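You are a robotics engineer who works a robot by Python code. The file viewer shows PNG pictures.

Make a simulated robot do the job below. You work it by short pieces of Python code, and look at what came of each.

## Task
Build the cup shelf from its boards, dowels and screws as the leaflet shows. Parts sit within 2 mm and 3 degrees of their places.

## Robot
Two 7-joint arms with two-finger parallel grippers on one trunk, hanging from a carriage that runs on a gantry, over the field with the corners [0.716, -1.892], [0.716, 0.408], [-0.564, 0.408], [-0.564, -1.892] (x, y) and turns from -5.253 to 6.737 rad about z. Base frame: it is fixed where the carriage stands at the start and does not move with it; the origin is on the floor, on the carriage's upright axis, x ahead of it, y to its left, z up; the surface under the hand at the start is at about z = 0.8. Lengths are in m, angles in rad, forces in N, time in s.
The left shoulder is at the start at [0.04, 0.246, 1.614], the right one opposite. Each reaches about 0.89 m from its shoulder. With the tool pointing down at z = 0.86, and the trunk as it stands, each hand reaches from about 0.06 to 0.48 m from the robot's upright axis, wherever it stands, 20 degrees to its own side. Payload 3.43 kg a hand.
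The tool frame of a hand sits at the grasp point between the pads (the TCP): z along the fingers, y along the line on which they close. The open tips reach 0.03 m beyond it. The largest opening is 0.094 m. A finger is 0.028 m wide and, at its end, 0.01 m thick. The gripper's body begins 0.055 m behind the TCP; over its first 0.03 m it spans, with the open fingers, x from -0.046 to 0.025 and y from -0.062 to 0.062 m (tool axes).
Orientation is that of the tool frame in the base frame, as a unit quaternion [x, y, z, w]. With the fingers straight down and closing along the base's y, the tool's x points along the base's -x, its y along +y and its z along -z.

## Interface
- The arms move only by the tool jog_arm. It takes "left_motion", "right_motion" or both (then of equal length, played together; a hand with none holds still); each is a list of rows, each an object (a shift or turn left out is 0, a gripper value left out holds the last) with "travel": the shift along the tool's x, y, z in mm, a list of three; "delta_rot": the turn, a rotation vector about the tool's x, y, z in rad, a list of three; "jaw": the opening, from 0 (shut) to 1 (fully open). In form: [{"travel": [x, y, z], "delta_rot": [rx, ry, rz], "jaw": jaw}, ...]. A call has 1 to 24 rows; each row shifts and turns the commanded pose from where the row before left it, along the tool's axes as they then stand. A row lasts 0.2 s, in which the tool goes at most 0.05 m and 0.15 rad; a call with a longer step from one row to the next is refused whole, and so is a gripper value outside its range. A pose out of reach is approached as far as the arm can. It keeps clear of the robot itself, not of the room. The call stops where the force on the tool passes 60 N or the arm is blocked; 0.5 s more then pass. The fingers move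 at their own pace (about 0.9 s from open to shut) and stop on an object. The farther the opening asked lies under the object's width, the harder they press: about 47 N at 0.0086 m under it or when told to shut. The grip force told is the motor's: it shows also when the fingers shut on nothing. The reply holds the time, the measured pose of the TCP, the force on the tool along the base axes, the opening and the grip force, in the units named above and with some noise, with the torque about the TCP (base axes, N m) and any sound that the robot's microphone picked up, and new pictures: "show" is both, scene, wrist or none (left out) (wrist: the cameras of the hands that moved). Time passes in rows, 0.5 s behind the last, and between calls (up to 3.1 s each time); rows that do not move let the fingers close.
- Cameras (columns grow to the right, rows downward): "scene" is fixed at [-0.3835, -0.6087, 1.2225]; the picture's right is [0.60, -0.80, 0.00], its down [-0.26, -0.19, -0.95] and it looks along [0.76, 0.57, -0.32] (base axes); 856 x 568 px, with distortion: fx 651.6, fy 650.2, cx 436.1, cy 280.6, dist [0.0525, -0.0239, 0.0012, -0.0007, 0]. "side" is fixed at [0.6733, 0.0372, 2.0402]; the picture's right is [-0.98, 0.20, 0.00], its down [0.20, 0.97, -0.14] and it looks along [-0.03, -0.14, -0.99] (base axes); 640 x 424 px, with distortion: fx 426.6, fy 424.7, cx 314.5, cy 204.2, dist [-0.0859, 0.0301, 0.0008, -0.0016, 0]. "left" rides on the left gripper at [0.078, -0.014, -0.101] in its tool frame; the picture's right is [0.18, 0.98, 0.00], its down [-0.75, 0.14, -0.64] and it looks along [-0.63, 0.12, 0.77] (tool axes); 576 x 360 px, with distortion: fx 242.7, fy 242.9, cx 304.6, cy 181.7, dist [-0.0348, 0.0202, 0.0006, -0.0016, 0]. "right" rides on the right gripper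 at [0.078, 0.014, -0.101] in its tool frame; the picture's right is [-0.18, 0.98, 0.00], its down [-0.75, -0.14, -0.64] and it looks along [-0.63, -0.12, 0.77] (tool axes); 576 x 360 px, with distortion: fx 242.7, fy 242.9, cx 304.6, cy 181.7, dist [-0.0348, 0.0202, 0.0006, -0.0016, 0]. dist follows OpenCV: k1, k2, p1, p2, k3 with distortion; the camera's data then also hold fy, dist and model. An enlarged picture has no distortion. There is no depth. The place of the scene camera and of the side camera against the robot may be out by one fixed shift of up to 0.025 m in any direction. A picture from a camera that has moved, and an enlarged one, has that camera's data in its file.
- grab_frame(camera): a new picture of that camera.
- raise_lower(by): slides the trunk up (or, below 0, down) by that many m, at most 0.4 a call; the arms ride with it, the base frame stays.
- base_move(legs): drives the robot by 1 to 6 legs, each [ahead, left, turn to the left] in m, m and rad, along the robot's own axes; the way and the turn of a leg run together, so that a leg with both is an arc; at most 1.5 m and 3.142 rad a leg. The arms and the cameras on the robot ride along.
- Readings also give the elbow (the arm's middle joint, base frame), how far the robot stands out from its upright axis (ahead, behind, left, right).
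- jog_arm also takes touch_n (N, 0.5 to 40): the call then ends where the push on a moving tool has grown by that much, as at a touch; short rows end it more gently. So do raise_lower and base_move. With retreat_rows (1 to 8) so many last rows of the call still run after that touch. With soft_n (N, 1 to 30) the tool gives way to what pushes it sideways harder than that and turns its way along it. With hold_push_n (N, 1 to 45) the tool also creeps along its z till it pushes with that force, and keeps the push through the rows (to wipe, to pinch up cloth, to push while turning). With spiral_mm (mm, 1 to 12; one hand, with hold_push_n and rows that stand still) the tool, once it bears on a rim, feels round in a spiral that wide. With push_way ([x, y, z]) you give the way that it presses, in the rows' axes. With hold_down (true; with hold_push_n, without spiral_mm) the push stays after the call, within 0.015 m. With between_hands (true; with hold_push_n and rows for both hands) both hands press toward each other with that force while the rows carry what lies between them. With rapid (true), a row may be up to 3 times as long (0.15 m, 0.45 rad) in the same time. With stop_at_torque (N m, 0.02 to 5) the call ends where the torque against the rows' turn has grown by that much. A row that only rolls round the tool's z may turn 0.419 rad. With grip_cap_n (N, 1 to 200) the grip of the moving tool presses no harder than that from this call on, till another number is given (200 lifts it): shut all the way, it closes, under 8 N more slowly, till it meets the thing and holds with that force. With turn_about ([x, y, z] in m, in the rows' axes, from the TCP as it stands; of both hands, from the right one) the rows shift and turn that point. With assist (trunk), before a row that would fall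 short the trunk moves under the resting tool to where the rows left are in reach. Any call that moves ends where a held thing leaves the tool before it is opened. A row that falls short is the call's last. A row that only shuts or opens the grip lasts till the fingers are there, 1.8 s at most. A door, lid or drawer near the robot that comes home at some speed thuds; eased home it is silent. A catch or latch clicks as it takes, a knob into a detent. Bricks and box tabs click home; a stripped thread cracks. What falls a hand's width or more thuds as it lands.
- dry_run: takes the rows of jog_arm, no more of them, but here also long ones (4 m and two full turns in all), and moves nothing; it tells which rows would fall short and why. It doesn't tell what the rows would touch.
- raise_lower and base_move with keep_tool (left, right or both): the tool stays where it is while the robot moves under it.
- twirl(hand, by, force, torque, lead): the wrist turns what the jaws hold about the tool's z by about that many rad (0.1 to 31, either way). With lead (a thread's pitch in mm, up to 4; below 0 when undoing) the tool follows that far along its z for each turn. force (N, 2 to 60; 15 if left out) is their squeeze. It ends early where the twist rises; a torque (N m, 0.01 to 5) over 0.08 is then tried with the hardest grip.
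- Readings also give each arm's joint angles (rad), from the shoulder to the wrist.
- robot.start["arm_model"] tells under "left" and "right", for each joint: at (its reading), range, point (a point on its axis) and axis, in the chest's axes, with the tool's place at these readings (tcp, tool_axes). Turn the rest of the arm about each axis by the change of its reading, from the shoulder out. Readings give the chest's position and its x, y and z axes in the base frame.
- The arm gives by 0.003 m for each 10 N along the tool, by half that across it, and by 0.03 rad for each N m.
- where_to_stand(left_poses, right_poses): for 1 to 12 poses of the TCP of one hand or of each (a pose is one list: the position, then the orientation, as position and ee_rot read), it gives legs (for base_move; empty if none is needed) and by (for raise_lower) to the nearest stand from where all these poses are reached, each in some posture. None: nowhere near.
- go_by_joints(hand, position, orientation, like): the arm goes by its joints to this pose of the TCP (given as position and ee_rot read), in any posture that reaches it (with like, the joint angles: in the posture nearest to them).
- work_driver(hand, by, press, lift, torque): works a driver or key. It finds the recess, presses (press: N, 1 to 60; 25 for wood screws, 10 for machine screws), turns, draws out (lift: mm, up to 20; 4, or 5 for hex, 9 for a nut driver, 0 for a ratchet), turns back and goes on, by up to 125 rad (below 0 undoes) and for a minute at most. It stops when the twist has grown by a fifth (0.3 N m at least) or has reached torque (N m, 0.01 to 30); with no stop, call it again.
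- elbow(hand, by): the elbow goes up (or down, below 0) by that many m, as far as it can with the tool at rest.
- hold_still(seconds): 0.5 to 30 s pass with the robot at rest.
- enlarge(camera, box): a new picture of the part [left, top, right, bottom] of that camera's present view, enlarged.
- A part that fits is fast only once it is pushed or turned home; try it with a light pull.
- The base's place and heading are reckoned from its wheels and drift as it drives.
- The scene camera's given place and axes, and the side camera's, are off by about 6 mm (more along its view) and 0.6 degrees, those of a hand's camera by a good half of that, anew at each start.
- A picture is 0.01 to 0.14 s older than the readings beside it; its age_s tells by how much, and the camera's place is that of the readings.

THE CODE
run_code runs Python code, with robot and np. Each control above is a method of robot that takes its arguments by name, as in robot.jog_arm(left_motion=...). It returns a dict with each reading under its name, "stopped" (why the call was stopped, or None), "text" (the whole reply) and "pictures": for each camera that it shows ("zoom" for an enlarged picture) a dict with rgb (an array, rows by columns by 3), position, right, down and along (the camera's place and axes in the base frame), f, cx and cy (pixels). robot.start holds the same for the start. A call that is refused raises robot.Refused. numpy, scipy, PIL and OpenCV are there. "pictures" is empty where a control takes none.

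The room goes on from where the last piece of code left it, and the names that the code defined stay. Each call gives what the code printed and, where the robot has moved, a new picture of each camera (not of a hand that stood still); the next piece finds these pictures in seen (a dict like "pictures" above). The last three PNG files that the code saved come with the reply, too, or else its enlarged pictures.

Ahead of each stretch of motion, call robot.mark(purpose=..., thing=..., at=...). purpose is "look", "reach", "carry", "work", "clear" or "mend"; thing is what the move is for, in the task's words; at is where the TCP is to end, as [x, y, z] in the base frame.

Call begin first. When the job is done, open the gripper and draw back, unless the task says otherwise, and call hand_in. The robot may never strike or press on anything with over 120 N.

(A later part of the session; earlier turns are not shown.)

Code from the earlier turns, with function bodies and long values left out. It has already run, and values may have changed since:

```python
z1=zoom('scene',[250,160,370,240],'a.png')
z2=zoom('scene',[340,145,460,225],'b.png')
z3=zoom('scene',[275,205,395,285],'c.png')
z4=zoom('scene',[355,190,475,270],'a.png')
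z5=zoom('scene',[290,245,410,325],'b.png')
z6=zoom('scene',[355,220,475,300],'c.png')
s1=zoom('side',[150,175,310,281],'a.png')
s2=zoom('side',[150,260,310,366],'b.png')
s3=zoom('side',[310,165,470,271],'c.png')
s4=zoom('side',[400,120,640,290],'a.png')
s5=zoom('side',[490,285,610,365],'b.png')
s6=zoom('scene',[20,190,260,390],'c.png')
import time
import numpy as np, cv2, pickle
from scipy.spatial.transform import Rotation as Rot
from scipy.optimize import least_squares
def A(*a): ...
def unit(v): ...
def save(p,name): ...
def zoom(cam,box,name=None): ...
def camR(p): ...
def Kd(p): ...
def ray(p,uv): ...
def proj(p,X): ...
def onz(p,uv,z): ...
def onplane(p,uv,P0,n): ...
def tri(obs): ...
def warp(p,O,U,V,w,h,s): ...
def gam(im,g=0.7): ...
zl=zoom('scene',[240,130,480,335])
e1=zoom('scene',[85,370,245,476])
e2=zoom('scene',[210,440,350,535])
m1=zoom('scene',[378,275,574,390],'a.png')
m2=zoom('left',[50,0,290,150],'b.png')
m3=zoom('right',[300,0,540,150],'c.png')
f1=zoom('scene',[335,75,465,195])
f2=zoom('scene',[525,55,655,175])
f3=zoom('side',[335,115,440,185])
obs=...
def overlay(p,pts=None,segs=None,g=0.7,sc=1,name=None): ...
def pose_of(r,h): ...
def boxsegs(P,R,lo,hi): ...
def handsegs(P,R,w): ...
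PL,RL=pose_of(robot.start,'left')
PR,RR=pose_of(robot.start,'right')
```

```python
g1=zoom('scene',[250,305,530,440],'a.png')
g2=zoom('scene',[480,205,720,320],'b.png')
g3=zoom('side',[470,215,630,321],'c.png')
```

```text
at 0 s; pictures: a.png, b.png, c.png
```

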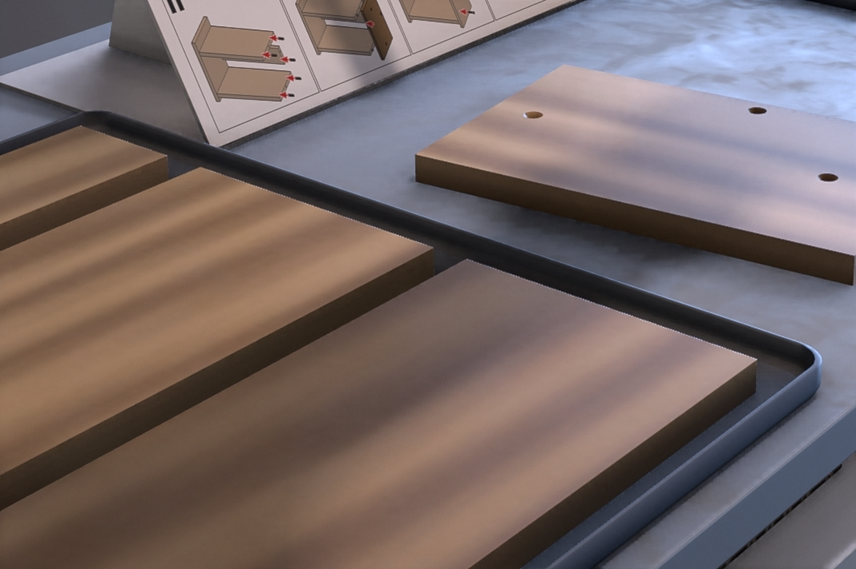

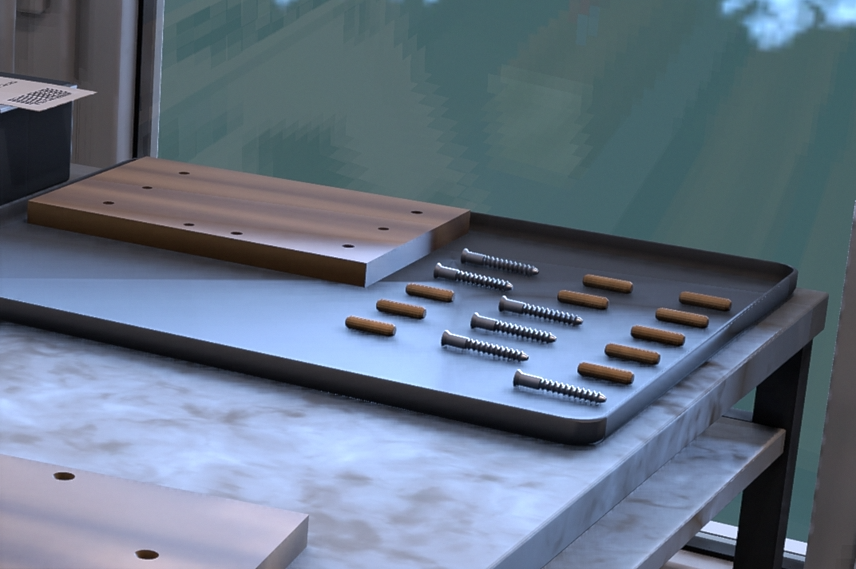

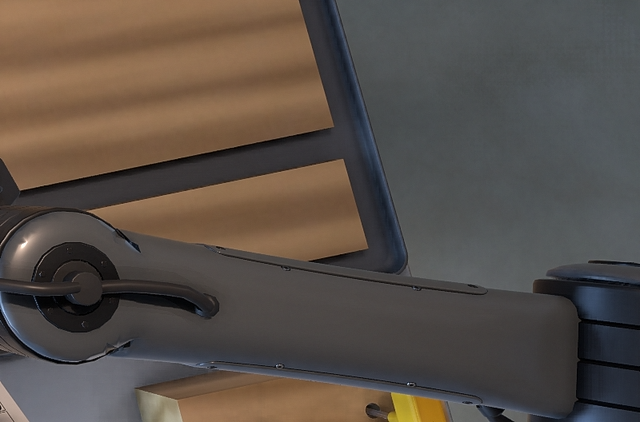

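```python
g4=zoom('side',[410,122,570,228],'a.png')
g5=zoom('side',[410,185,570,291],'b.png')
g6=zoom('scene',[270,420,440,568],'c.png')
```

```text
at 0 s; pictures: a.png, b.png, c.png
```

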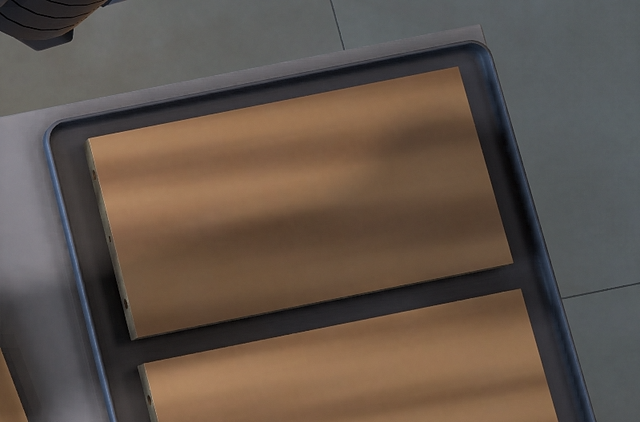

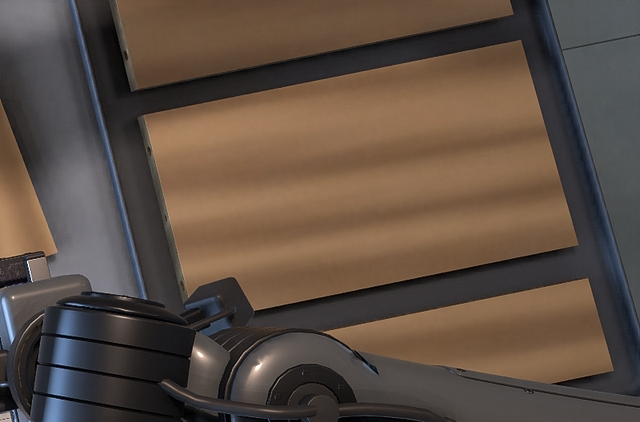

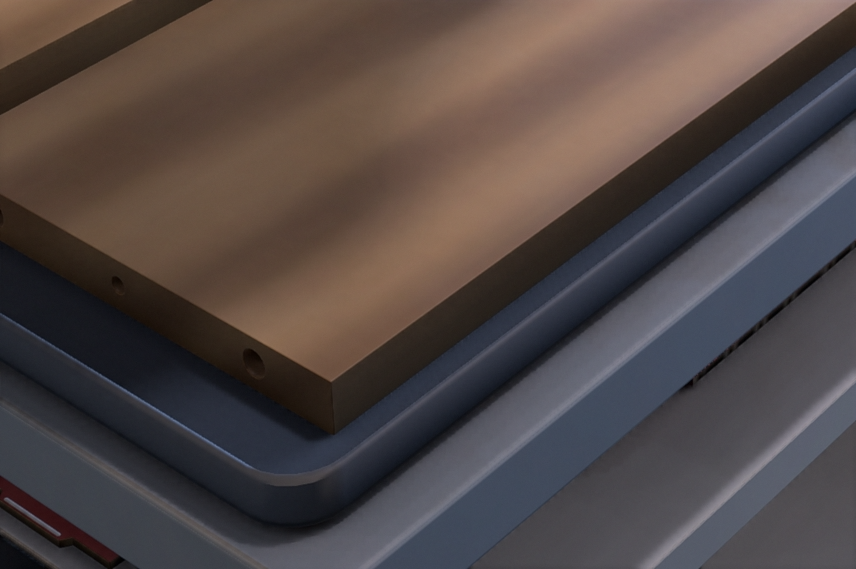

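```python
for p in (z1,z2,z3,z4,z5,z6,s1,s2,s3,s4,s5,s6): p.setdefault('cam','side' if p['rgb'].shape[1]==640 else 'scene')
obs.update({
 'S1_a':[(e2,(724.5,474)),(g4,(458.5,67))],
 'S1_b':[(e2,(103,122)),(g4,(513.5,263.5))],
 'S1_c':[(g1,(469,259)),(g4,(136,338))],
 'S1_d':[(g1,(756,359)),(g4,(89.5,138.5))],
 'S2_a':[(e1,(687,451)),(g5,(521.5,41))],
 'S2_b':[(e1,(271,216.5)),(g5,(578,245))],
 'S2_d':[(g1,(434,247)),(g5,(143.5,116))],
 'Ra_a':[(e1,(215,183)),(g5,(587.5,278.5))],
 'Ra_b':[(e1,(65,98.5)),(g5,(613,371))],
 'R_c1':[(g2,(470,211)),(s2,(86.5,56.5))],
 'R_c2':[(g2,(365.5,264)),(s2,(300.5,14.5))],
 'R_c3':[(g2,(27,200)),(s2,(356,358.5))],
 'R_c4':[(g2,(148,157)),(s2,(137,402))],
 'R_h1':[(g2,(416.5,212)),(s2,(129,84.3))],
 'R_h2':[(g2,(383.5,228.7)),(s2,(198.7,70.3))],
 'R_h3':[(g2,(348,245.6)),(s2,(268,56.3))],
 'R_h4':[(g2,(236.5,233)),(s2,(305.5,148.3))],
 'R_h5':[(g2,(188.5,224.5)),(s2,(313.3,196.3))],
 'R_h6':[(g2,(108.5,202.7)),(s2,(307.7,299.5))],
 'R_h7':[(g2,(147,187.5)),(s2,(237,314))],
 'R_h8':[(g2,(183.5,173)),(s2,(165.7,328.3))],
 'red':[(s6,(402.5,101)),(s5,(366,261))],
 'yel':[(s6,(244,251)),(s5,(471,211.5))],
 'redh':[(s6,(427,327)),(s5,(240,218))],
 'yelh':[(s6,(272.5,373.5)),(s5,(389,188))],
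 'blk':[(s6,(477,290)),(s5,(164,303))],
 'blk2':[(s6,(548,314)),(s5,(131,175))],
})
known=[(f1,(317.5,488),PL+RL@A(0,.047,.03),1.5),(f2,(277,490.5),PR+RR@A(0,.047,.03),1.5),(f3,(240,320),PR+RR@A(0,.056,.029),2.5)]
CAL={c:np.zeros(6) for c in ('scene','side','left','right')}
def cor(p,cal=None):
    """picture with the corrected camera pose (correction in the camera's own axes)"""
    if p.get('corr'): return p
    c=(cal or CAL)[p['cam']]; R=camR(p); q=dict(p)
    q['position']=p['position']+R@c[:3]; R2=R@Rot.from_rotvec(c[3:]).as_matrix()
    q['right'],q['down'],q['along']=R2.T; q['corr']=True
    return q
names=list(obs); X0=np.array([tri(obs[k])[0] for k in names])
cams=list(CAL)
def resid(x):
    cal={c:x[6*i:6*i+6] for i,c in enumerate(cams)}; X=x[24:].reshape(-1,3); out=[]
    cache={}
    def C(p):
        if id(p) not in cache: cache[id(p)]=cor(p,cal)
        return cache[id(p)]
    for k,Xk in zip(names,X):
        for p,uv in obs[k]: out+=list((proj(C(p),Xk)-uv)/(1.0 if k[0] in 'LSR' else 2.0))
    for p,uv,Xk,s in known:
        q=C(p); out+=list((proj(q,Xk)-uv)/(p['f']/np.linalg.norm(Xk-p['position'])*s*1e-3))
    D=dict(zip(names,X))
    for grp in (['L_c1','L_c2','L_c3','L_c4','L_hT','L_hB','L_hR'],[k for k in names if k[0] in 'SR']):
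        z=np.array([D[k][2] for k in grp]); out+=list((z-z.mean())/0.0003)
    for c in cams:
        sp,sr=(0.012,0.01) if c in('scene','side') else (0.003,0.006)
        out+=list(cal[c][:3]/sp)+list(cal[c][3:]/sr)
    return np.array(out)
sol=least_squares(resid,np.r_[np.zeros(24),X0.ravel()],x_scale=0.001)
print(sol.cost,len(sol.fun), np.abs(sol.fun).max())
for i,c in enumerate(cams): CAL[c]=sol.x[6*i:6*i+6]; print(c,CAL[c])
PT=dict(zip(names,sol.x[24:].reshape(-1,3)))
for k,v in PT.items(): print(k,v)
d=lambda a,b:round(np.linalg.norm(PT[a]-PT[b])*1000,1)
print('L',d('L_c1','L_c2'),d('L_c3','L_c4'),d('L_c1','L_c4'),d('L_c2','L_c3'),d('L_hT','L_hB'))
print('R',d('R_c2','R_c3'),d('R_c1','R_c4'),d('R_c1','R_c2'),d('R_c3','R_c4'),d('R_h1','R_h3'),d('R_h6','R_h8'),d('R_h4','R_h5'),d('R_h2','R_h7'))
print('S',d('S1_a','S1_b'),d('S1_c','S1_d'),d('S1_a','S1_d'),d('S1_b','S1_c'),d('S2_a','S2_b'),d('S2_a','S2_d'),d('Ra_a','Ra_b'))
```

```text
14.494504983321464 212 2.4132777727429247
scene [ 0.0049 -0.0029 -0.0114  0.0049 -0.0054 -0.0025]
side [ 0.0005 -0.0166 -0.0079 -0.0019 -0.0029 -0.0013]
left [-0.0015 -0.0009 -0.0024  0.001  -0.0076  0.0002]
right [ 0.0005 -0.0003  0.0072 -0.0066 -0.0074 -0.0026]
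L_c1 [ 0.5425 -0.1851  0.8146]
L_c2 [0.5091 0.0631 0.8148]
L_c3 [0.3506 0.0423 0.8146]
L_c4 [ 0.3837 -0.2059  0.8147]
L_hT [ 0.4568 -0.1494  0.8148]
L_hB [0.4334 0.0269 0.8148]
L_hR [ 0.5152 -0.0696  0.8147]
S1_a [-0.0357 -0.2263  0.8186]
S1_b [-0.0356 -0.0662  0.8186]
S1_c [ 0.2636 -0.0674  0.8186]
S1_d [ 0.2619 -0.2268  0.8187]
S2_a [-0.0352 -0.046   0.8186]
S2_b [-0.0353  0.1139  0.8186]
S2_d [ 0.2633 -0.046   0.8186]
Ra_a [-0.0349  0.1394  0.8186]
Ra_b [-0.035   0.2097  0.8186]
R_c1 [ 1.0892 -0.0331  0.8185]
R_c2 [ 0.9283 -0.0324  0.8185]
R_c3 [0.9299 0.2187 0.8186]
R_c4 [1.0902 0.217  0.8185]
R_h1 [ 1.0616 -0.0068  0.8186]
R_h2 [ 1.0094 -0.0069  0.8186]
R_h3 [ 0.9573 -0.0067  0.8187]
R_h4 [0.9412 0.0645 0.8186]
R_h5 [0.9412 0.0997 0.8186]
R_h6 [0.9575 0.1709 0.8186]
R_h7 [1.0095 0.1709 0.8186]
R_h8 [1.0617 0.1709 0.8186]
red [0.1132 0.3145 0.996 ]
yel [0.021  0.3179 0.9356]
redh [0.1081 0.3139 0.8696]
yelh [0.023  0.3146 0.8691]
blk [0.1605 0.3496 0.8688]
blk2 [0.1608 0.2799 0.8694]
L 250.4 250.4 160.2 159.8 177.8
R 251.1 250.1 160.9 160.2 104.3 104.2 35.2 177.8
S 160.1 159.4 297.6 299.3 159.9 298.5 70.4
at 0 s; pictures: none, as the robot has not moved
```

```python
def vert(p,uv,XY):
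    """z of the pixel on the vertical through XY"""
    p=cor(p); v=ray(p,uv); o=p['position']; t=((np.asarray(XY)[:2]-o[:2])@v[:2])/(v[:2]@v[:2]); return (o+t*v)[2]
print('L bottom',vert(m1,(660,459.5),PT['L_c4']),vert(m1,(36,313),PT['L_c3']))
print('S bottom',vert(e2,(727.5,556),PT['S1_a']),vert(e1,(691.5,515),PT['S2_a']),vert(e1,(220.5,240),PT['Ra_a']))
for uv in [(202,215),(394,326),(604,447)]: print('S1 hole',onplane(cor(e2),uv,PT['S1_a'],A(1,0,0)))
for uv in [(339,283),(467.5,357.5),(608,438.5)]: print('S2 hole',onplane(cor(e1),uv,PT['S2_a'],A(1,0,0)))
for uv in [(105.5,148),(179.5,190)]: print('Ra hole',onplane(cor(e1),uv,PT['Ra_a'],A(1,0,0)))
def topmap(p,x0,x1,y0,y1,z,s,grid=0.1,g=0.7):
    im=gam(warp(cor(p),A(x0,y1,z),A(1,0,0),A(0,-1,0),int((x1-x0)/s),int((y1-y0)/s),s),g)
    if grid:
        ov=im.copy()
        for x in np.arange(np.ceil(x0/grid)*grid,x1,grid):
            u=int(round((x-x0)/s)); cv2.line(ov,(u,0),(u,im.shape[0]),(0,255,0),1); cv2.putText(im,'%.2f'%x,(u+2,12),0,0.4,(255,255,0),1);cv2.putText(ov,'%.2f'%x,(u+2,12),0,0.4,(255,255,0),1)
        for y in np.arange(np.ceil(y0/grid)*grid,y1,grid):
            v=int(round((y1-y)/s)); cv2.line(ov,(0,v),(im.shape[1],v),(0,255,0),1); cv2.putText(im,'%.2f'%y,(2,v-2),0,0.4,(255,255,0),1);cv2.putText(ov,'%.2f'%y,(2,v-2),0,0.4,(255,255,0),1)
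        im=cv2.addWeighted(im,0.65,ov,0.35,0)
    return im
w1=zoom('side',[140,110,600,420])
save(topmap(w1,-0.15,1.25,-0.4,0.5,0.80,0.001),'a.png')
print('table corner',tri([(cor(g2),(828,294)),(cor(s1),(22,97))]))
print('tray rim',onz(cor(g4),[(47,133),(75,117),(470,42),(490,55),(110,415),(565,330)],0.814))
```

```text
L bottom 0.7989801142033188 0.7985472034243601
S bottom 0.8029737291139873 0.8032543220172255 0.8035263940900256
S1 hole [-0.0357 -0.0937  0.8106]
S1 hole [-0.0357 -0.1458  0.8104]
S1 hole [-0.0357 -0.1979  0.8103]
S2 hole [-0.0352  0.0872  0.8104]
S2 hole [-0.0352  0.0355  0.8102]
S2 hole [-0.0352 -0.0169  0.8101]
Ra hole [-0.0349  0.1928  0.8104]
Ra hole [-0.0349  0.1578  0.8105]
table corner (array([ 1.1067, -0.2634,  0.7976]), array([0.0004, 0.0004]))
tray rim [[ 0.2918 -0.2389  0.814 ]
 [ 0.2673 -0.2472  0.814 ]
 [-0.0527 -0.2452  0.814 ]
 [-0.0654 -0.2318  0.814 ]
 [ 0.2958 -0.0136  0.814 ]
 [-0.0629 -0.0088  0.814 ]]
at 0 s; pictures: a.png
```

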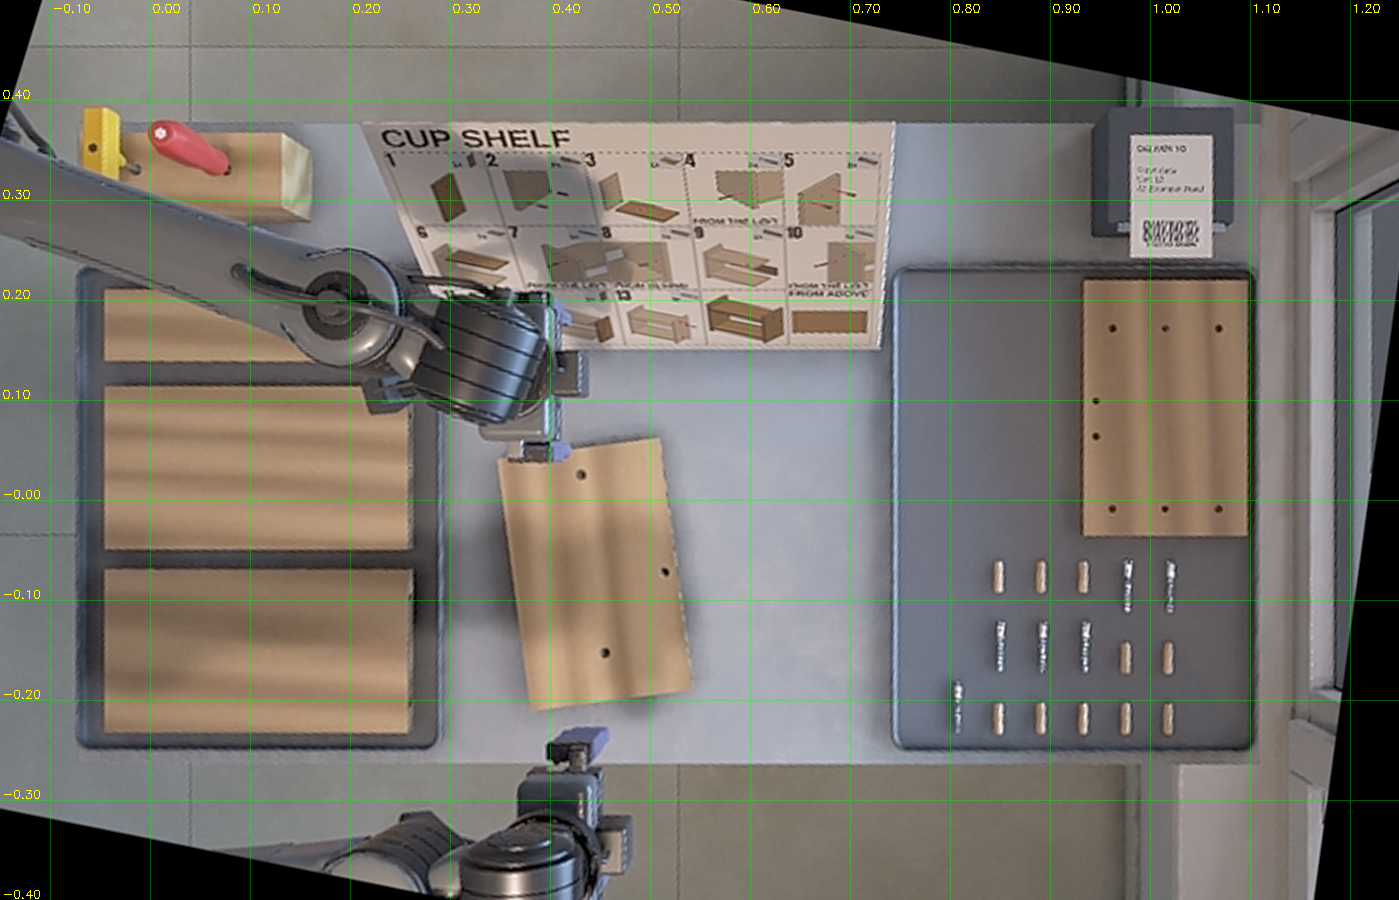

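```python
lib2 = r'''
AM=robot.start['arm_model']
def fk(h,q,full=False):
    m=AM[h]; R=np.eye(3); t=np.zeros(3); pts=[];axs=[]
    for i in range(7):
        p=np.array(m['point'][i]); a=unit(m['axis'][i])
        pw=R@p+t; aw=R@a; pts.append(pw); axs.append(aw)
        Ri=Rot.from_rotvec(aw*(q[i]-m['at'][i])).as_matrix()
        R=Ri@R; t=Ri@(t-pw)+pw
    P=R@np.array(m['tcp'])+t; T=np.array(m['tool_axes']).T
    u,s,vt=np.linalg.svd(T); Rt=R@(u@vt)
    return (P,Rt,np.array(pts),np.array(axs)) if full else (P,Rt)
def Rz(a): return Rot.from_euler('z',a).as_matrix()
def Rx(a): return Rot.from_euler('x',a).as_matrix()
def Ry(a): return Rot.from_euler('y',a).as_matrix()
def rv(R): return Rot.from_matrix(R).as_rotvec()
def RV(v): return Rot.from_rotvec(np.asarray(v,float)).as_matrix()
D=np.pi/180
def tool(z,x):
    z=unit(z); x=np.asarray(x,float); x=unit(x-z*(x@z)); return np.c_[x,np.cross(z,x),z]
def ik(h,P,R,stand,q0,it=60,mid=0.03):
    """stand=(x,y,heading,chest z)"""
    Rc=Rz(stand[2]); Pc=Rc.T@(np.asarray(P)-A(stand[0],stand[1],stand[3])); Rt=Rc.T@R
    rg=np.array(AM[h]['range']); lo=rg[:,0]+0.03; hi=rg[:,1]-0.03; q=np.array(q0,float)
    for k in range(it):
        p,r,pts,axs=fk(h,q,True)
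        e=np.r_[Pc-p,0.3*rv(Rt@r.T)]
        J=np.r_[np.cross(axs,p-pts).T,0.3*axs.T]
        s=(2*q-lo-hi)/(hi-lo); g=-s**5*mid*4*(k<it-8)
        w=np.ones(7)
        for rep in range(2):
            Jw=J*w; Ji=Jw.T@np.linalg.inv(Jw@Jw.T+1e-5*np.eye(6))
            dq=w*(Ji@e+(np.eye(7)-Ji@Jw)@(g*w))
            sat=((q<=lo+1e-6)&(dq<0))|((q>=hi-1e-6)&(dq>0))
            if not sat.any(): break
            w[sat]=0
        n=np.abs(dq).max()
        if n>0.3: dq*=0.3/n
        q=np.clip(q+dq,lo,hi)
        if n<2e-4: break
    p,r,pts,axs=fk(h,q,True)
    return q,np.linalg.norm(Pc-p),np.linalg.norm(rv(Rt@r.T)),(pts@Rc.T+A(stand[0],stand[1],stand[3]))
def margin(h,q):
    rg=np.array(AM[h]['range']); return np.minimum(q-rg[:,0],rg[:,1]-q).min()
def simpath(h,poses,stand,q0,verbose=False):
    q=np.array(q0,float); worst=0;mm=9;out=[]
    for P,R in poses:
        q,ep,er,pts=ik(h,P,R,stand,q,it=16); worst=max(worst,ep+0.3*er); mm=min(mm,margin(h,q)); out.append((q,pts))
        if verbose: print(P,q,round(ep,4),round(er,3))
    return q,worst,mm,out
'''
open('lib2.py','w').write(lib2); exec(lib2)
for h in ('left','right'):
    print(fk(h,robot.start[h+'_joint angles'])[0]+robot.start['chest position'],robot.start[h+'_position'])
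    P,R,pts,axs=fk(h,np.zeros(7),True); print(P,'\n',R,'\n',pts,'\n',axs)
t1=zoom('scene',[55,262,185,348]); t2=zoom('side',[440,0,640,132])
save(gam(t1['rgb'],0.6),'a.png'); save(gam(t2['rgb'],0.7),'b.png')
t3=zoom('side',[165,183,270,252],'c.png')
```

```text
[0.4529 0.0994 1.0699] [0.4518, 0.0982, 1.0699]
[ 0.0401  0.2463 -0.8899] 
 [[-1.     -0.0002  0.    ]
 [-0.0002  1.      0.0002]
 [-0.      0.0002 -1.    ]] 
 [[ 0.04    0.1732  0.    ]
 [ 0.04    0.2462  0.    ]
 [ 0.04    0.2461 -0.1016]
 [ 0.0713  0.2462 -0.3387]
 [ 0.04    0.2463 -0.6217]
 [ 0.04    0.2462 -0.6999]
 [ 0.0401  0.2462 -0.7549]] 
 [[ 0.     -1.      0.    ]
 [ 1.      0.      0.0001]
 [-0.     -0.      1.    ]
 [ 0.0001 -1.     -0.    ]
 [ 1.      0.     -0.    ]
 [ 0.0001 -1.     -0.0001]
 [-0.     -0.0002  1.    ]]
[ 0.4935 -0.2233  1.1255] [0.4941, -0.2239, 1.1252]
[ 0.0401 -0.2461 -0.89  ] 
 [[-1.      0.0002 -0.    ]
 [ 0.0002  1.      0.    ]
 [ 0.      0.     -1.    ]] 
 [[ 0.04   -0.1732  0.    ]
 [ 0.04   -0.2462  0.    ]
 [ 0.04   -0.2461 -0.1016]
 [ 0.0713 -0.2462 -0.3388]
 [ 0.0401 -0.2461 -0.6218]
 [ 0.0402 -0.2461 -0.7   ]
 [ 0.0401 -0.2461 -0.755 ]] 
 [[ 0.     -1.      0.    ]
 [-1.      0.     -0.    ]
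 [ 0.      0.0001 -1.    ]
 [-0.0001 -1.     -0.    ]
 [-1.      0.0001 -0.    ]
 [-0.0002 -1.     -0.    ]
 [-0.      0.     -1.    ]]
at 0 s; pictures: a.png, b.png, c.png
```

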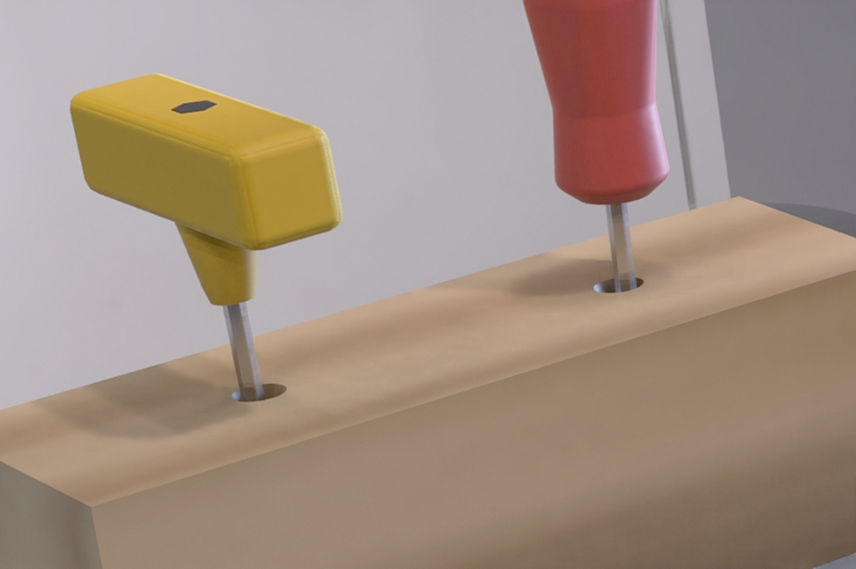

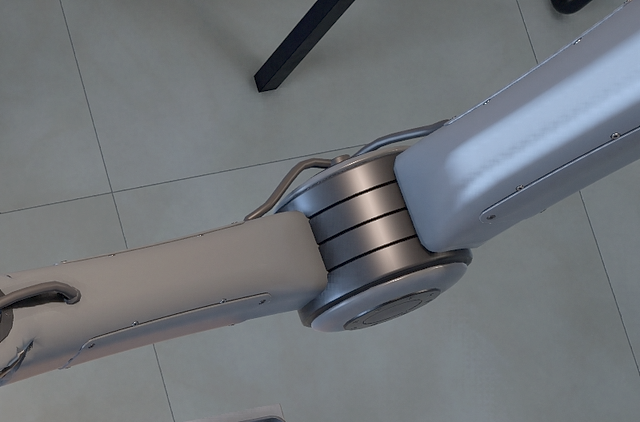

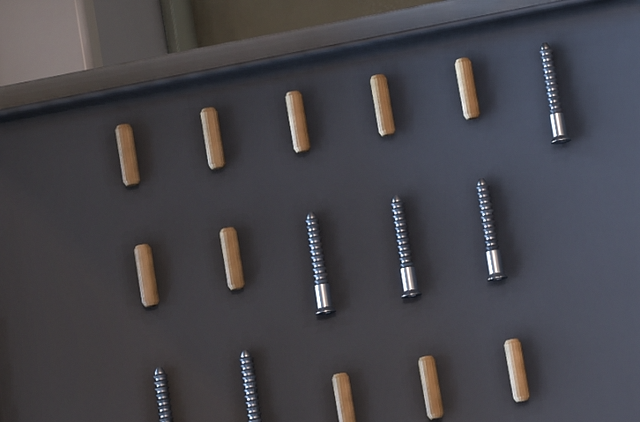

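```python
print('leg',onz(cor(t2),(268,90),0.0),onz(cor(t2),(565,10),0.0))
ZT=0.7988; ZF=0.803
dl=[((461,58),(470,119)),((377,74),(386,136)),((292,91),(301,152)),((208,107),(216,169)),((123,124),(131,186)),((227,227),(236,290)),((142,244),(150,306)),((511,338),(520,402))]
for a,b in dl:
    X=onz(cor(t3),[a,b],ZF+0.004); print('dowel',X.mean(0),np.linalg.norm(X[0]-X[1]),np.degrees(np.arctan2(*(X[1]-X[0])[:2])))
for a,b in [((544,43),(561,143)),((481,179),(498,281)),((395,195),(412,298)),((310,212),(326,317))]:
    X=onz(cor(t3),[a,b],ZF+0.004); print('screw',X[0],X[1],np.linalg.norm(X[0]-X[1]))
ls=zoom('side',[295,285,505,400])
print('leaflet',[tri([(cor(zl),a),(cor(ls),b)]) for a,b in [((560,36),(59,361)),((712,388),(29,117)),((122,98),(608,246))]])
def slerp(R0,R1,t): return RV(rv(R1@R0.T)*t)@R0
def seg(a,b,n): return [(a[0]+(b[0]-a[0])*t,slerp(a[1],b[1],t)) for t in np.arange(1,n+1)/n]
def chain(ks,n=10):
    o=[]
    for a,b in zip(ks[:-1],ks[1:]): o+=seg(a,b,n)
    return o
def tl(az,tilt,cam='up'):
    """tool pointing down, tipped by tilt (deg) toward the azimuth az (deg); camera on the upper or under side"""
    h=A(np.cos(az*D),np.sin(az*D),0); z=h*np.sin(tilt*D)+A(0,0,-1)*np.cos(tilt*D); x=h*np.cos(tilt*D)+A(0,0,1)*np.sin(tilt*D)
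    return tool(z,x if cam=='up' else -x)
qL0=np.array(robot.start['left_joint angles']); qR0=np.array(robot.start['right_joint angles'])
def rollz(R,a): return R@Rz(a*D)
for stand in [(0.62,-0.80,np.pi/2,1.35),(0.62,-0.80,np.pi/2,1.25),(0.62,-0.72,np.pi/2,1.35),(0.55,-0.8,np.pi/2,1.3)]:
    print(stand)
    P0,R0=fk('right',qR0); k0=(Rz(stand[2])@P0+A(stand[0],stand[1],stand[3]),Rz(stand[2])@R0)
    Rg=tool((0,1,0),(1,0,0))
    for sg in (1,-1):
        Rg=tool((0,1,0),(sg,0,0))
        ks=[k0,(A(.5,-.36,.83),Rg),(A(.5,-.30,.807),Rg),(A(.5,-.30,.92),Rg),(A(.5,-.30,.92),rollz(Rg,90*sg)),(A(.5,-.30,.92),rollz(Rg,180*sg)),(A(.5,-.30,.807),rollz(Rg,180*sg))]
        q,w,mm,out=simpath('right',chain(ks),stand,qR0); print(' flip',sg,round(w,4),round(mm,2),out[19][0],q)
    P0,R0=fk('left',qL0); k0=(Rz(stand[2])@P0+A(stand[0],stand[1],stand[3]),Rz(stand[2])@R0)
    ks=[k0,(A(.43,.08,.84),tl(90,0,'under')),(A(.5,-.05,.84),tl(90,0,'under'))]
    q,w,mm,out=simpath('left',chain(ks),stand,qL0); print(' push',round(w,4),round(mm,2),out[9][0],q)
```

```text
leg [-0.6824 -1.0023  0.    ] [-1.2424 -1.0464  0.    ]
dowel [ 0.847  -0.2154  0.807 ] 0.030750283872431686 1.644810826566004
dowel [ 0.8888 -0.2155  0.807 ] 0.031212249913629933 1.509701247116702
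dowel [ 0.931  -0.2156  0.807 ] 0.03069285181263375 1.1101201037877586
dowel [ 0.973  -0.2156  0.807 ] 0.031070581766384664 1.8628893614994853
dowel [ 1.0151 -0.2155  0.807 ] 0.031039170455058284 1.5941495604039995
dowel [ 0.973  -0.1553  0.807 ] 0.031222333074030873 1.107780832275826
dowel [ 1.0151 -0.1555  0.807 ] 0.030626724119227677 1.6049793312506748
dowel [ 0.847 -0.075  0.807] 0.031231528471945873 2.0578566928877295
screw [ 0.8052 -0.2301  0.807 ] [ 0.8058 -0.1796  0.807 ] 0.050533208406194574
screw [ 0.8473 -0.1698  0.807 ] [ 0.8478 -0.119   0.807 ] 0.05078031039503498
screw [ 0.8898 -0.1703  0.807 ] [ 0.8902 -0.1191  0.807 ] 0.05122019404365185
screw [ 0.9318 -0.1702  0.807 ] [ 0.9326 -0.1182  0.807 ] 0.05204195576424986
leaflet [(array([0.7281, 0.3027, 1.0647]), array([0.0006, 0.0006])), (array([0.7281, 0.1525, 0.8023]), array([0.0006, 0.0006])), (array([0.3073, 0.3031, 1.0652]), array([0.0002, 0.0002]))]
(0.62, -0.8, 1.5707963267948966, 1.35)
 flip 1 0.0701 0.03 [ 0.5807 -0.3714 -2.5356  0.3396  0.8304 -1.1501  0.133 ] [ 0.4944 -0.3714 -2.3123  0.2792  1.0503 -0.9304  2.972 ]
 flip -1 0.2903 0.03 [ 0.0944 -0.3714 -0.5415  0.7307  1.0134  0.8359  1.8122] [ 0.5807 -0.3714 -2.5356  0.3397  0.8304 -1.1501  0.133 ]
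 push 0.2075 0.03 [ 1.1578 -0.0896 -0.0256  0.0649 -0.     -1.2182  0.0706] [ 1.112  -0.1748 -0.0751  0.0649  0.0008 -1.1819  0.1681]
(0.62, -0.8, 1.5707963267948966, 1.25)
 flip 1 0.038 0.03 [ 1.0991 -0.3714 -2.487   1.0479 -0.2874 -1.642   1.1188] [ 0.5019 -0.3283 -1.8773  0.561   1.3632 -0.6328  2.3962]
 flip -1 0.0 0.03 [ 0.1947 -0.3714 -1.0347  0.7808  1.1082  0.1874  1.8955] [ 0.1949 -0.3714 -1.035   0.7806  1.1085  0.1872 -1.2458]
 push 0.1804 0.24 [ 1.0734 -0.0843 -0.035   0.4365  0.0014 -1.4995  0.0685] [ 1.0408 -0.1653 -0.0932  0.4365  0.0023 -1.4811  0.1714]
(0.62, -0.72, 1.5707963267948966, 1.35)
 flip 1 0.0983 0.03 [ 0.8924 -0.3714 -2.5356  1.0058 -0.3624 -1.7234  1.2365] [ 0.4285 -0.3714 -2.5356  0.323   1.173  -1.1256  2.972 ]
 flip -1 0.2488 0.03 [-0.1451 -0.3714 -0.61    0.9241  1.0074  0.9918  1.7421] [-0.0107 -0.3714 -0.7822  0.7008  1.365   0.8279 -1.0813]
 push 0.1299 0.03 [ 1.1303 -0.0843 -0.0316  0.0649 -0.     -1.1927  0.0764] [ 1.0661 -0.1776 -0.0951  0.0649  0.0002 -1.1395  0.1969]
(0.55, -0.8, 1.5707963267948966, 1.3)
 flip 1 0.0762 0.03 [ 0.9967 -0.3658 -2.5356  0.9195 -0.9609 -1.6188  1.8404] [ 0.4627 -0.1978 -1.8874  0.5613  1.358  -0.5695  2.519 ]
 flip -1 0.0 0.06 [ 0.0641 -0.2763 -0.767   0.8984  0.8731  0.4027  1.7925] [ 0.1229 -0.248  -0.9077  0.8405  0.9975  0.3082 -1.221 ]
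 push 0.2062 0.05 [ 1.1972 -0.1817 -0.0518  0.0829  0.0009 -1.2813  0.1451] [ 1.1581 -0.2767 -0.1065  0.0829  0.002  -1.2566  0.2591]
at 0 s; pictures: 038_zoom.png
```

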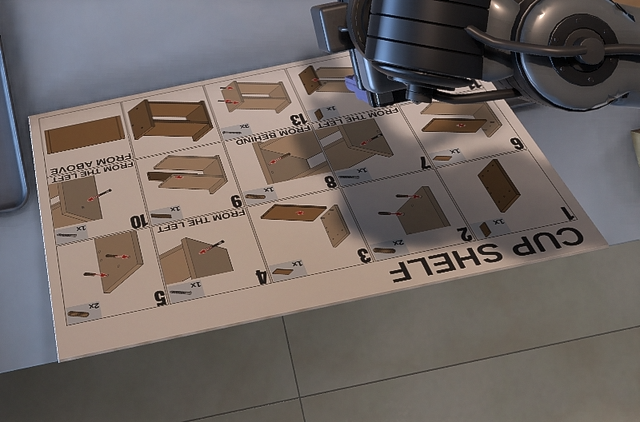

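```python
lib3 = r'''
def _zero(h):
    P,R,pts,axs=fk(h,np.zeros(7),True); return P,R,pts,np.round(axs)
ZM={h:_zero(h) for h in ('left','right')}
def _skew(a): return np.array([[0,-a[2],a[1]],[a[2],0,-a[0]],[-a[1],a[0],0]])
def bfk(h,Q):
    P0,R0,pts,axs=ZM[h]; N=len(Q); R=np.tile(np.eye(3),(N,1,1)); p=np.tile(pts[0],(N,1)); PP=np.zeros((N,7,3)); AA=np.zeros((N,7,3))
    for i in range(7):
        if i: p=p+R@(pts[i]-pts[i-1])
        PP[:,i]=p; AA[:,i]=R@axs[i]; K=_skew(axs[i])
        R=R@(np.eye(3)+np.sin(Q[:,i])[:,None,None]*K+(1-np.cos(Q[:,i]))[:,None,None]*(K@K))
    return p+R@(P0-pts[6]),R@R0,PP,AA
def bik(h,P,R,S,Q,it=8,gain=0.12):
    N=len(Q); c,s=np.cos(S[:,2]),np.sin(S[:,2]); Rc=np.zeros((N,3,3)); Rc[:,0,0]=c;Rc[:,0,1]=-s;Rc[:,1,0]=s;Rc[:,1,1]=c;Rc[:,2,2]=1
    Pc=np.einsum('nji,nj->ni',Rc,P-S[:,[0,1,3]]); Rt=Rc.transpose(0,2,1)@R
    rg=np.array(AM[h]['range']); lo=rg[:,0]+0.02; hi=rg[:,1]-0.02; Q=Q.copy()
    for k in range(it+1):
        p,r,PP,AA=bfk(h,Q)
        e=np.c_[Pc-p,0.3*Rot.from_matrix(Rt@r.transpose(0,2,1)).as_rotvec()]
        if k==it: break
        J=np.concatenate([np.cross(AA,p[:,None]-PP),0.3*AA],2).transpose(0,2,1)
        g=(np.exp(-(Q-lo)/0.25)-np.exp(-(hi-Q)/0.25))*gain*2*(k<it-2)
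        g[:,2]-=0.01*Q[:,2]*(k<it-2)
        w=np.ones((N,7))
        for rep in range(2):
            Jw=J*w[:,None]; M=Jw@Jw.transpose(0,2,1)+1e-4*np.eye(6)
            dq=w*(g+np.einsum('nji,nj->ni',Jw,np.linalg.solve(M,(e-np.einsum('nij,nj->ni',Jw,g))[...,None])[...,0]))
            w=np.where(((Q<=lo+1e-6)&(dq<0))|((Q>=hi-1e-6)&(dq>0)),0,w)
        n=np.abs(dq).max(1,keepdims=True); dq*=np.minimum(1,0.3/np.maximum(n,1e-9))
        Q=np.clip(Q+dq,lo,hi)
    W=np.einsum('nij,nkj->nki',Rc,PP)+S[:,None,[0,1,3]]
    return Q,np.linalg.norm(e,axis=1),np.minimum(Q-rg[:,0],rg[:,1]-Q).min(1),W
def slerp(R0,R1,t): return RV(rv(R1@R0.T)*t)@R0
def seg(a,b,n=None):
    if n is None: n=max(1,int(np.ceil(max(np.linalg.norm(b[0]-a[0])/0.06,np.linalg.norm(rv(b[1]@a[1].T))/0.25))))
    return [(a[0]+(b[0]-a[0])*t,slerp(a[1],b[1],t)) for t in np.arange(1,n+1)/n]
def chain(ks,n=None):
    o=[ks[0]]
    for a,b in zip(ks[:-1],ks[1:]): o+=seg(a,b,n)
    return o
def tl(az,tilt,cam='up'):
    """tool pointing down, tipped by tilt (deg) toward the azimuth az (deg); camera on the upper or under side"""
    h=A(np.cos(az*D),np.sin(az*D),0); z=h*np.sin(tilt*D)+A(0,0,-1)*np.cos(tilt*D); x=h*np.cos(tilt*D)+A(0,0,1)*np.sin(tilt*D)
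    return tool(z,x if cam=='up' else -x)
def rollz(R,a): return R@Rz(a*D)
QN=np.array([0.2,0.35,-0.2,1.3,0,-1.0,0])
def evalpath(h,ks,S,q7s=(-2.0,0,2.0),q0=None):
    """for each stand: the least joint margin along the path (below 0: falls short)"""
    S=np.atleast_2d(np.array(S,float)); path=chain(ks); n=len(S); m=len(q7s) if q0 is None else 1
    SS=np.tile(S,(m,1)); Q=np.tile(QN if q0 is None else np.array(q0,float),(n*m,1))
    if q0 is None: Q[:,6]=np.repeat(q7s,n)
    sc=np.full(n*m,9.); Qs=[]; Ws=[]
    for i,(P,R) in enumerate(path):
        Q,e,mm,W=bik(h,P,R,SS,Q,it=40 if i==0 else 7)
        sc=np.minimum(sc,np.where(e>0.002,-e,mm)); Qs.append(Q); Ws.append(W)
    sc=sc.reshape(m,n); b=sc.argmax(0); Qs=np.array(Qs).reshape(len(path),m,n,7); Ws=np.array(Ws).reshape(len(path),m,n,7,3)
    return sc.max(0),Qs[:,b,np.arange(n)],Ws[:,b,np.arange(n)]
def grid(xs,ys,hs,zs): return np.array([(x,y,h*D,z) for x in xs for y in ys for h in hs for z in zs])
def best(tasks,S,n=8):
    r=np.array([evalpath(h,ks,S)[0] for h,ks in tasks]); o=np.argsort(-r.min(0))[:n]
    for i in o: print('(%.2f,%.2f,%4.0f,%.2f)'%(S[i,0],S[i,1],S[i,2]/D,S[i,3]),np.round(r[:,i],2))
    return r
'''
open('lib3.py','w').write(lib3); exec(lib3)
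t0=time.time()
S=grid([0.3,0.4,0.5,0.6,0.7],[-0.85,-0.75,-0.65,-0.55,-0.45],[60,75,90,105],[1.1,1.2,1.3,1.4])
def flipks(sg,d,x=.5):
    Rg=tool((0,1,0),(sg,0,0))
    return [(A(x,-.36,.807),Rg),(A(x,-.30,.807),Rg),(A(x,-.30,.92),Rg),(A(x,-.30,.92),rollz(Rg,90*d)),(A(x,-.30,.92),rollz(Rg,180*d)),(A(x,-.30,.807),rollz(Rg,180*d))]
for h in ('left','right'):
  for sg in (1,-1):
    for d in (1,-1):
        print(h,sg,d); best([(h,flipks(sg,d))],S,3)
print(time.time()-t0)
```

```text
left 1 1
(0.70,-0.85,  90,1.30) [0.61]
(0.70,-0.85,  75,1.30) [0.6]
(0.70,-0.75, 105,1.30) [0.59]
left 1 -1
(0.30,-0.85,  75,1.20) [0.18]
(0.40,-0.85,  90,1.10) [0.15]
(0.50,-0.85,  90,1.20) [0.12]
left -1 1
(0.30,-0.85,  75,1.20) [0.16]
(0.40,-0.85,  90,1.10) [0.14]
(0.40,-0.85,  75,1.30) [0.13]
left -1 -1
(0.70,-0.75,  90,1.30) [0.56]
(0.70,-0.85,  75,1.30) [0.55]
(0.70,-0.85,  60,1.30) [0.53]
right 1 1
(0.30,-0.65,  60,1.30) [0.57]
(0.30,-0.75,  90,1.30) [0.56]
(0.30,-0.55,  60,1.40) [0.56]
right 1 -1
(0.70,-0.85, 105,1.20) [0.16]
(0.60,-0.85,  90,1.10) [0.14]
(0.60,-0.85, 105,1.30) [0.13]
right -1 1
(0.70,-0.85, 105,1.20) [0.18]
(0.60,-0.85,  90,1.10) [0.15]
(0.50,-0.85,  90,1.20) [0.12]
right -1 -1
(0.30,-0.65,  60,1.30) [0.61]
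(0.30,-0.85,  90,1.30) [0.61]
(0.30,-0.55,  60,1.40) [0.61]
12.496942281723022
at 0 s; pictures: none, as the robot has not moved
```

```python
t0=time.time()
CA=A(-.013,0,.03)
def at(R,Xw,Xt): return (np.asarray(Xw,float)-R@np.asarray(Xt,float),R)
def up(k,dz): return (k[0]+A(0,0,dz),k[1])
def dowelks(dx,dy,hole,az,al=52):
    k1=at(tl(90,al,'up'),A(dx,dy-0.01,ZF),CA); k2=at(tl(az,90-al,'under'),A(*hole)+A(0,0,.025),CA)
    return [up(k1,.06),k1,up(k1,.08),up(k2,.06),k2]
print('first flip from the start stand')
S=grid([0],[0],[0],[1.2,1.3,1.4,1.5,1.6])
for sg in (1,-1):
    for d in (1,-1):
        print(sg,d,evalpath('right',flipks(sg,d,.47),S)[0])
print('push',evalpath('left',[(A(.43,.08,.90),tl(90,0,'under')),(A(.43,.08,.835),tl(90,0,'under')),(A(.47,-.05,.835),tl(90,0,'under'))],S)[0])
S=grid([0.2,0.3,0.4,0.5,0.6,0.7],[-0.75,-0.65,-0.55,-0.45,-0.35],[30,45,60,75,90],[1.25,1.35,1.45])
for az in (90,135,180):
    print('dowel az',az); best([('right',dowelks(.85,-.215,(.52,-.09,.815),az)),('right',dowelks(1.015,-.215,(.42,-.09,.815),az))],S,5)
print(time.time()-t0)
```

```text
first flip from the start stand
1 1 [ 0.3865 -0.0209 -0.0878 -0.1529 -0.2317]
1 -1 [ 0.11   -0.0583 -0.0784 -0.152  -0.231 ]
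-1 1 [-0.1602 -0.1026 -0.0801 -0.1511 -0.2303]
-1 -1 [ 0.368  -0.0214 -0.082  -0.1533 -0.2308]
push [-0.0751  0.02    0.1517 -0.0029 -0.0768]
dowel az 90
(0.30,-0.65,  90,1.35) [0.55 0.55]
(0.30,-0.75,  90,1.25) [0.53 0.56]
(0.30,-0.45,  75,1.45) [0.56 0.51]
(0.30,-0.65,  75,1.25) [0.49 0.5 ]
(0.40,-0.75,  90,1.25) [0.51 0.47]
dowel az 135
(0.40,-0.55,  90,1.45) [0.56 0.6 ]
(0.40,-0.65,  90,1.45) [0.65 0.52]
(0.30,-0.45,  75,1.45) [0.61 0.51]
(0.40,-0.45,  75,1.45) [0.51 0.53]
(0.40,-0.35,  60,1.45) [0.46 0.49]
dowel az 180
(0.30,-0.45,  90,1.45) [0.43 0.43]
(0.40,-0.45,  90,1.45) [0.43 0.43]
(0.40,-0.35,  75,1.45) [0.37 0.37]
(0.30,-0.35,  75,1.45) [0.35 0.36]
(0.40,-0.35,  90,1.45) [0.33 0.34]
12.431382894515991
at 0 s; pictures: none, as the robot has not moved
```

```python
t0=time.time()
def turnks(C,off,R0,d,zlow0,zlow1,zhi=1.04):
    """hand at offset off from the centre C(x,y), turned about base x by d*180"""
    ks=[(A(C[0],C[1],zlow0)+off,R0)]
    for a in np.linspace(0,180,7):
        Rr=Rx(a*d*D); ks.append((A(C[0],C[1],zhi)+Rr@off,Rr@R0))
    ks.append((A(C[0],C[1],zlow1)+Rr@off,Rr@R0)); return ks
S=grid([0.3,0.4,0.5,0.6],[-0.7,-0.6,-0.5,-0.4,-0.3],[75,90,105],[1.3,1.4,1.5,1.6])
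C=(0.5,-0.08)
for d in (1,-1):
  for cam in (1,-1):
    print('left d',d,'cam up' if cam>0 else 'cam down'); best([('left',turnks(C,A(-.06,-.079,0),tool((1,0,0),(0,0,cam)),d,.92,.99))],S,3)
    print('right d',d,'cam up' if cam>0 else 'cam down'); best([('right',turnks(C,A(.06,.099,0),tool((-1,0,0),(0,0,cam)),d,.92,.99))],S,3)
print(time.time()-t0)
```

```text
left d 1 cam up
(0.50,-0.30,  75,1.60) [0.36]
(0.40,-0.30,  75,1.60) [0.32]
(0.30,-0.30,  75,1.50) [0.26]
right d 1 cam up
(0.30,-0.30,  90,1.50) [0.15]
(0.40,-0.40, 105,1.50) [0.11]
(0.40,-0.30, 105,1.50) [0.07]
left d 1 cam down
(0.50,-0.50,  75,1.50) [0.84]
(0.40,-0.50,  75,1.50) [0.79]
(0.40,-0.60,  75,1.40) [0.78]
right d 1 cam down
(0.40,-0.50,  75,1.30) [0.51]
(0.50,-0.60,  90,1.30) [0.48]
(0.50,-0.50,  75,1.30) [0.47]
left d -1 cam up
(0.60,-0.50,  75,1.50) [0.56]
(0.50,-0.70,  75,1.30) [0.52]
(0.60,-0.60,  75,1.40) [0.52]
right d -1 cam up
(0.50,-0.50,  90,1.40) [0.63]
(0.40,-0.50,  75,1.30) [0.6]
(0.30,-0.40,  90,1.40) [0.6]
left d -1 cam down
(0.60,-0.30,  75,1.60) [0.31]
(0.40,-0.30,  90,1.60) [0.27]
(0.50,-0.30,  90,1.60) [0.26]
right d -1 cam down
(0.30,-0.40, 105,1.50) [0.27]
(0.40,-0.30, 105,1.50) [0.26]
(0.30,-0.30,  90,1.50) [0.25]
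8.054714918136597
at 0 s; pictures: none, as the robot has not moved
```

```python
t0=time.time()
S=grid([0.2,0.3,0.4,0.5],[-0.6,-0.5,-0.4,-0.3,-0.2],[45,60,75,90],[1.35,1.45,1.55,1.62])
holdR=('right',[(A(.56,-.18,1.0),tool((-1,0,0),(0,0,-1)))]); holdL=('left',[(A(.44,-.18,1.0),tool((1,0,0),(0,0,-1)))])
fetch=('left',[(A(.11,.314,.97),tl(90,0,'under')),(A(.11,.314,1.08),tl(90,0,'under'))])
drive=('left',[(A(.5,-.18,1.34),tl(90,0,'under')),(A(.5,-.18,1.27),tl(90,0,'under'))])
drive2=('left',[(A(.5,0.0,1.34),tl(90,0,'under')),(A(.5,0,1.27),tl(90,0,'under'))])
print('hold+fetch'); best([holdR,fetch],S,6)
print('hold+drive'); best([holdR,drive,drive2],S,6)
print('all'); best([holdR,fetch,drive],S,6)
for al,cam in ((0,'under'),(0,'up'),(30,'under'),(30,'up')):
    for az in (90,135,180):
        k1=at(tl(-90,al,cam),A(.85,-.13,ZF),A(0,0,.03)); k2=at(tl(az,90-al,'up' if cam=='under' else 'under'),A(.5,-.18,1.15),A(0,0,.03))
        print('screw',al,cam,az); best([holdL,('right',[k1,up(k1,.1),up(k2,.04),k2])],S,2)
print(time.time()-t0)
```

```text
hold+fetch
(0.40,-0.30,  75,1.62) [0.71 0.49]
(0.30,-0.30,  75,1.62) [0.51 0.48]
(0.50,-0.30,  60,1.62) [0.63 0.48]
(0.50,-0.20,  90,1.62) [0.87 0.47]
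(0.40,-0.20,  90,1.62) [0.81 0.44]
(0.40,-0.30,  60,1.62) [0.62 0.44]
hold+drive
(0.20,-0.40,  75,1.62) [-0.03 -0.05 -0.04]
(0.40,-0.60,  90,1.62) [-0.03 -0.06 -0.03]
(0.30,-0.50,  90,1.62) [-0.01 -0.05 -0.06]
(0.20,-0.30,  75,1.62) [ 0.09 -0.06 -0.05]
(0.20,-0.30,  60,1.62) [-0.03 -0.06 -0.06]
(0.20,-0.40,  60,1.62) [-0.06 -0.06 -0.04]
all
(0.20,-0.20,  60,1.62) [ 0.06  0.37 -0.06]
(0.20,-0.30,  75,1.62) [ 0.09  0.26 -0.06]
(0.20,-0.30,  60,1.62) [-0.03  0.43 -0.06]
(0.20,-0.40,  60,1.62) [-0.06 -0.03 -0.06]
(0.20,-0.20,  75,1.62) [ 0.25  0.39 -0.07]
(0.20,-0.40,  75,1.62) [-0.03 -0.07 -0.05]
screw 0 under 90
(0.50,-0.50,  60,1.45) [0.71 0.22]
(0.50,-0.60,  75,1.45) [1.   0.21]
screw 0 under 135
(0.20,-0.20,  75,1.55) [0.5  0.36]
(0.30,-0.40,  90,1.55) [0.7  0.35]
screw 0 under 180
(0.20,-0.40,  90,1.45) [0.59 0.48]
(0.20,-0.50,  90,1.45) [0.53 0.42]
screw 0 up 90
(0.50,-0.30,  60,1.62) [0.83 0.54]
(0.50,-0.40,  75,1.62) [0.93 0.51]
screw 0 up 135
(0.50,-0.40,  75,1.62) [0.93 0.54]
(0.40,-0.20,  45,1.62) [0.58 0.51]
screw 0 up 180
(0.50,-0.40,  90,1.62) [0.91 0.61]
(0.50,-0.30,  75,1.62) [0.97 0.59]
screw 30 under 90
(0.50,-0.30,  75,1.55) [1.   0.11]
(0.50,-0.40,  90,1.55) [1.08 0.1 ]
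screw 30 under 135
(0.20,-0.20,  90,1.45) [0.64 0.05]
(0.20,-0.20,  90,1.55) [0.49 0.05]
screw 30 under 180
(0.50,-0.50,  90,1.45) [0.91 0.13]
(0.20,-0.30,  90,1.45) [0.63 0.07]
screw 30 up 90
(0.50,-0.20,  60,1.62) [0.72 0.32]
(0.50,-0.30,  90,1.62) [0.92 0.26]
screw 30 up 135
(0.50,-0.20,  75,1.62) [0.94 0.22]
(0.50,-0.30,  90,1.62) [0.92 0.15]
screw 30 up 180
(0.50,-0.20,  90,1.62) [0.87 0.12]
(0.20,-0.20,  90,1.45) [0.64 0.04]
17.346729516983032
at 0 s; pictures: none, as the robot has not moved
```

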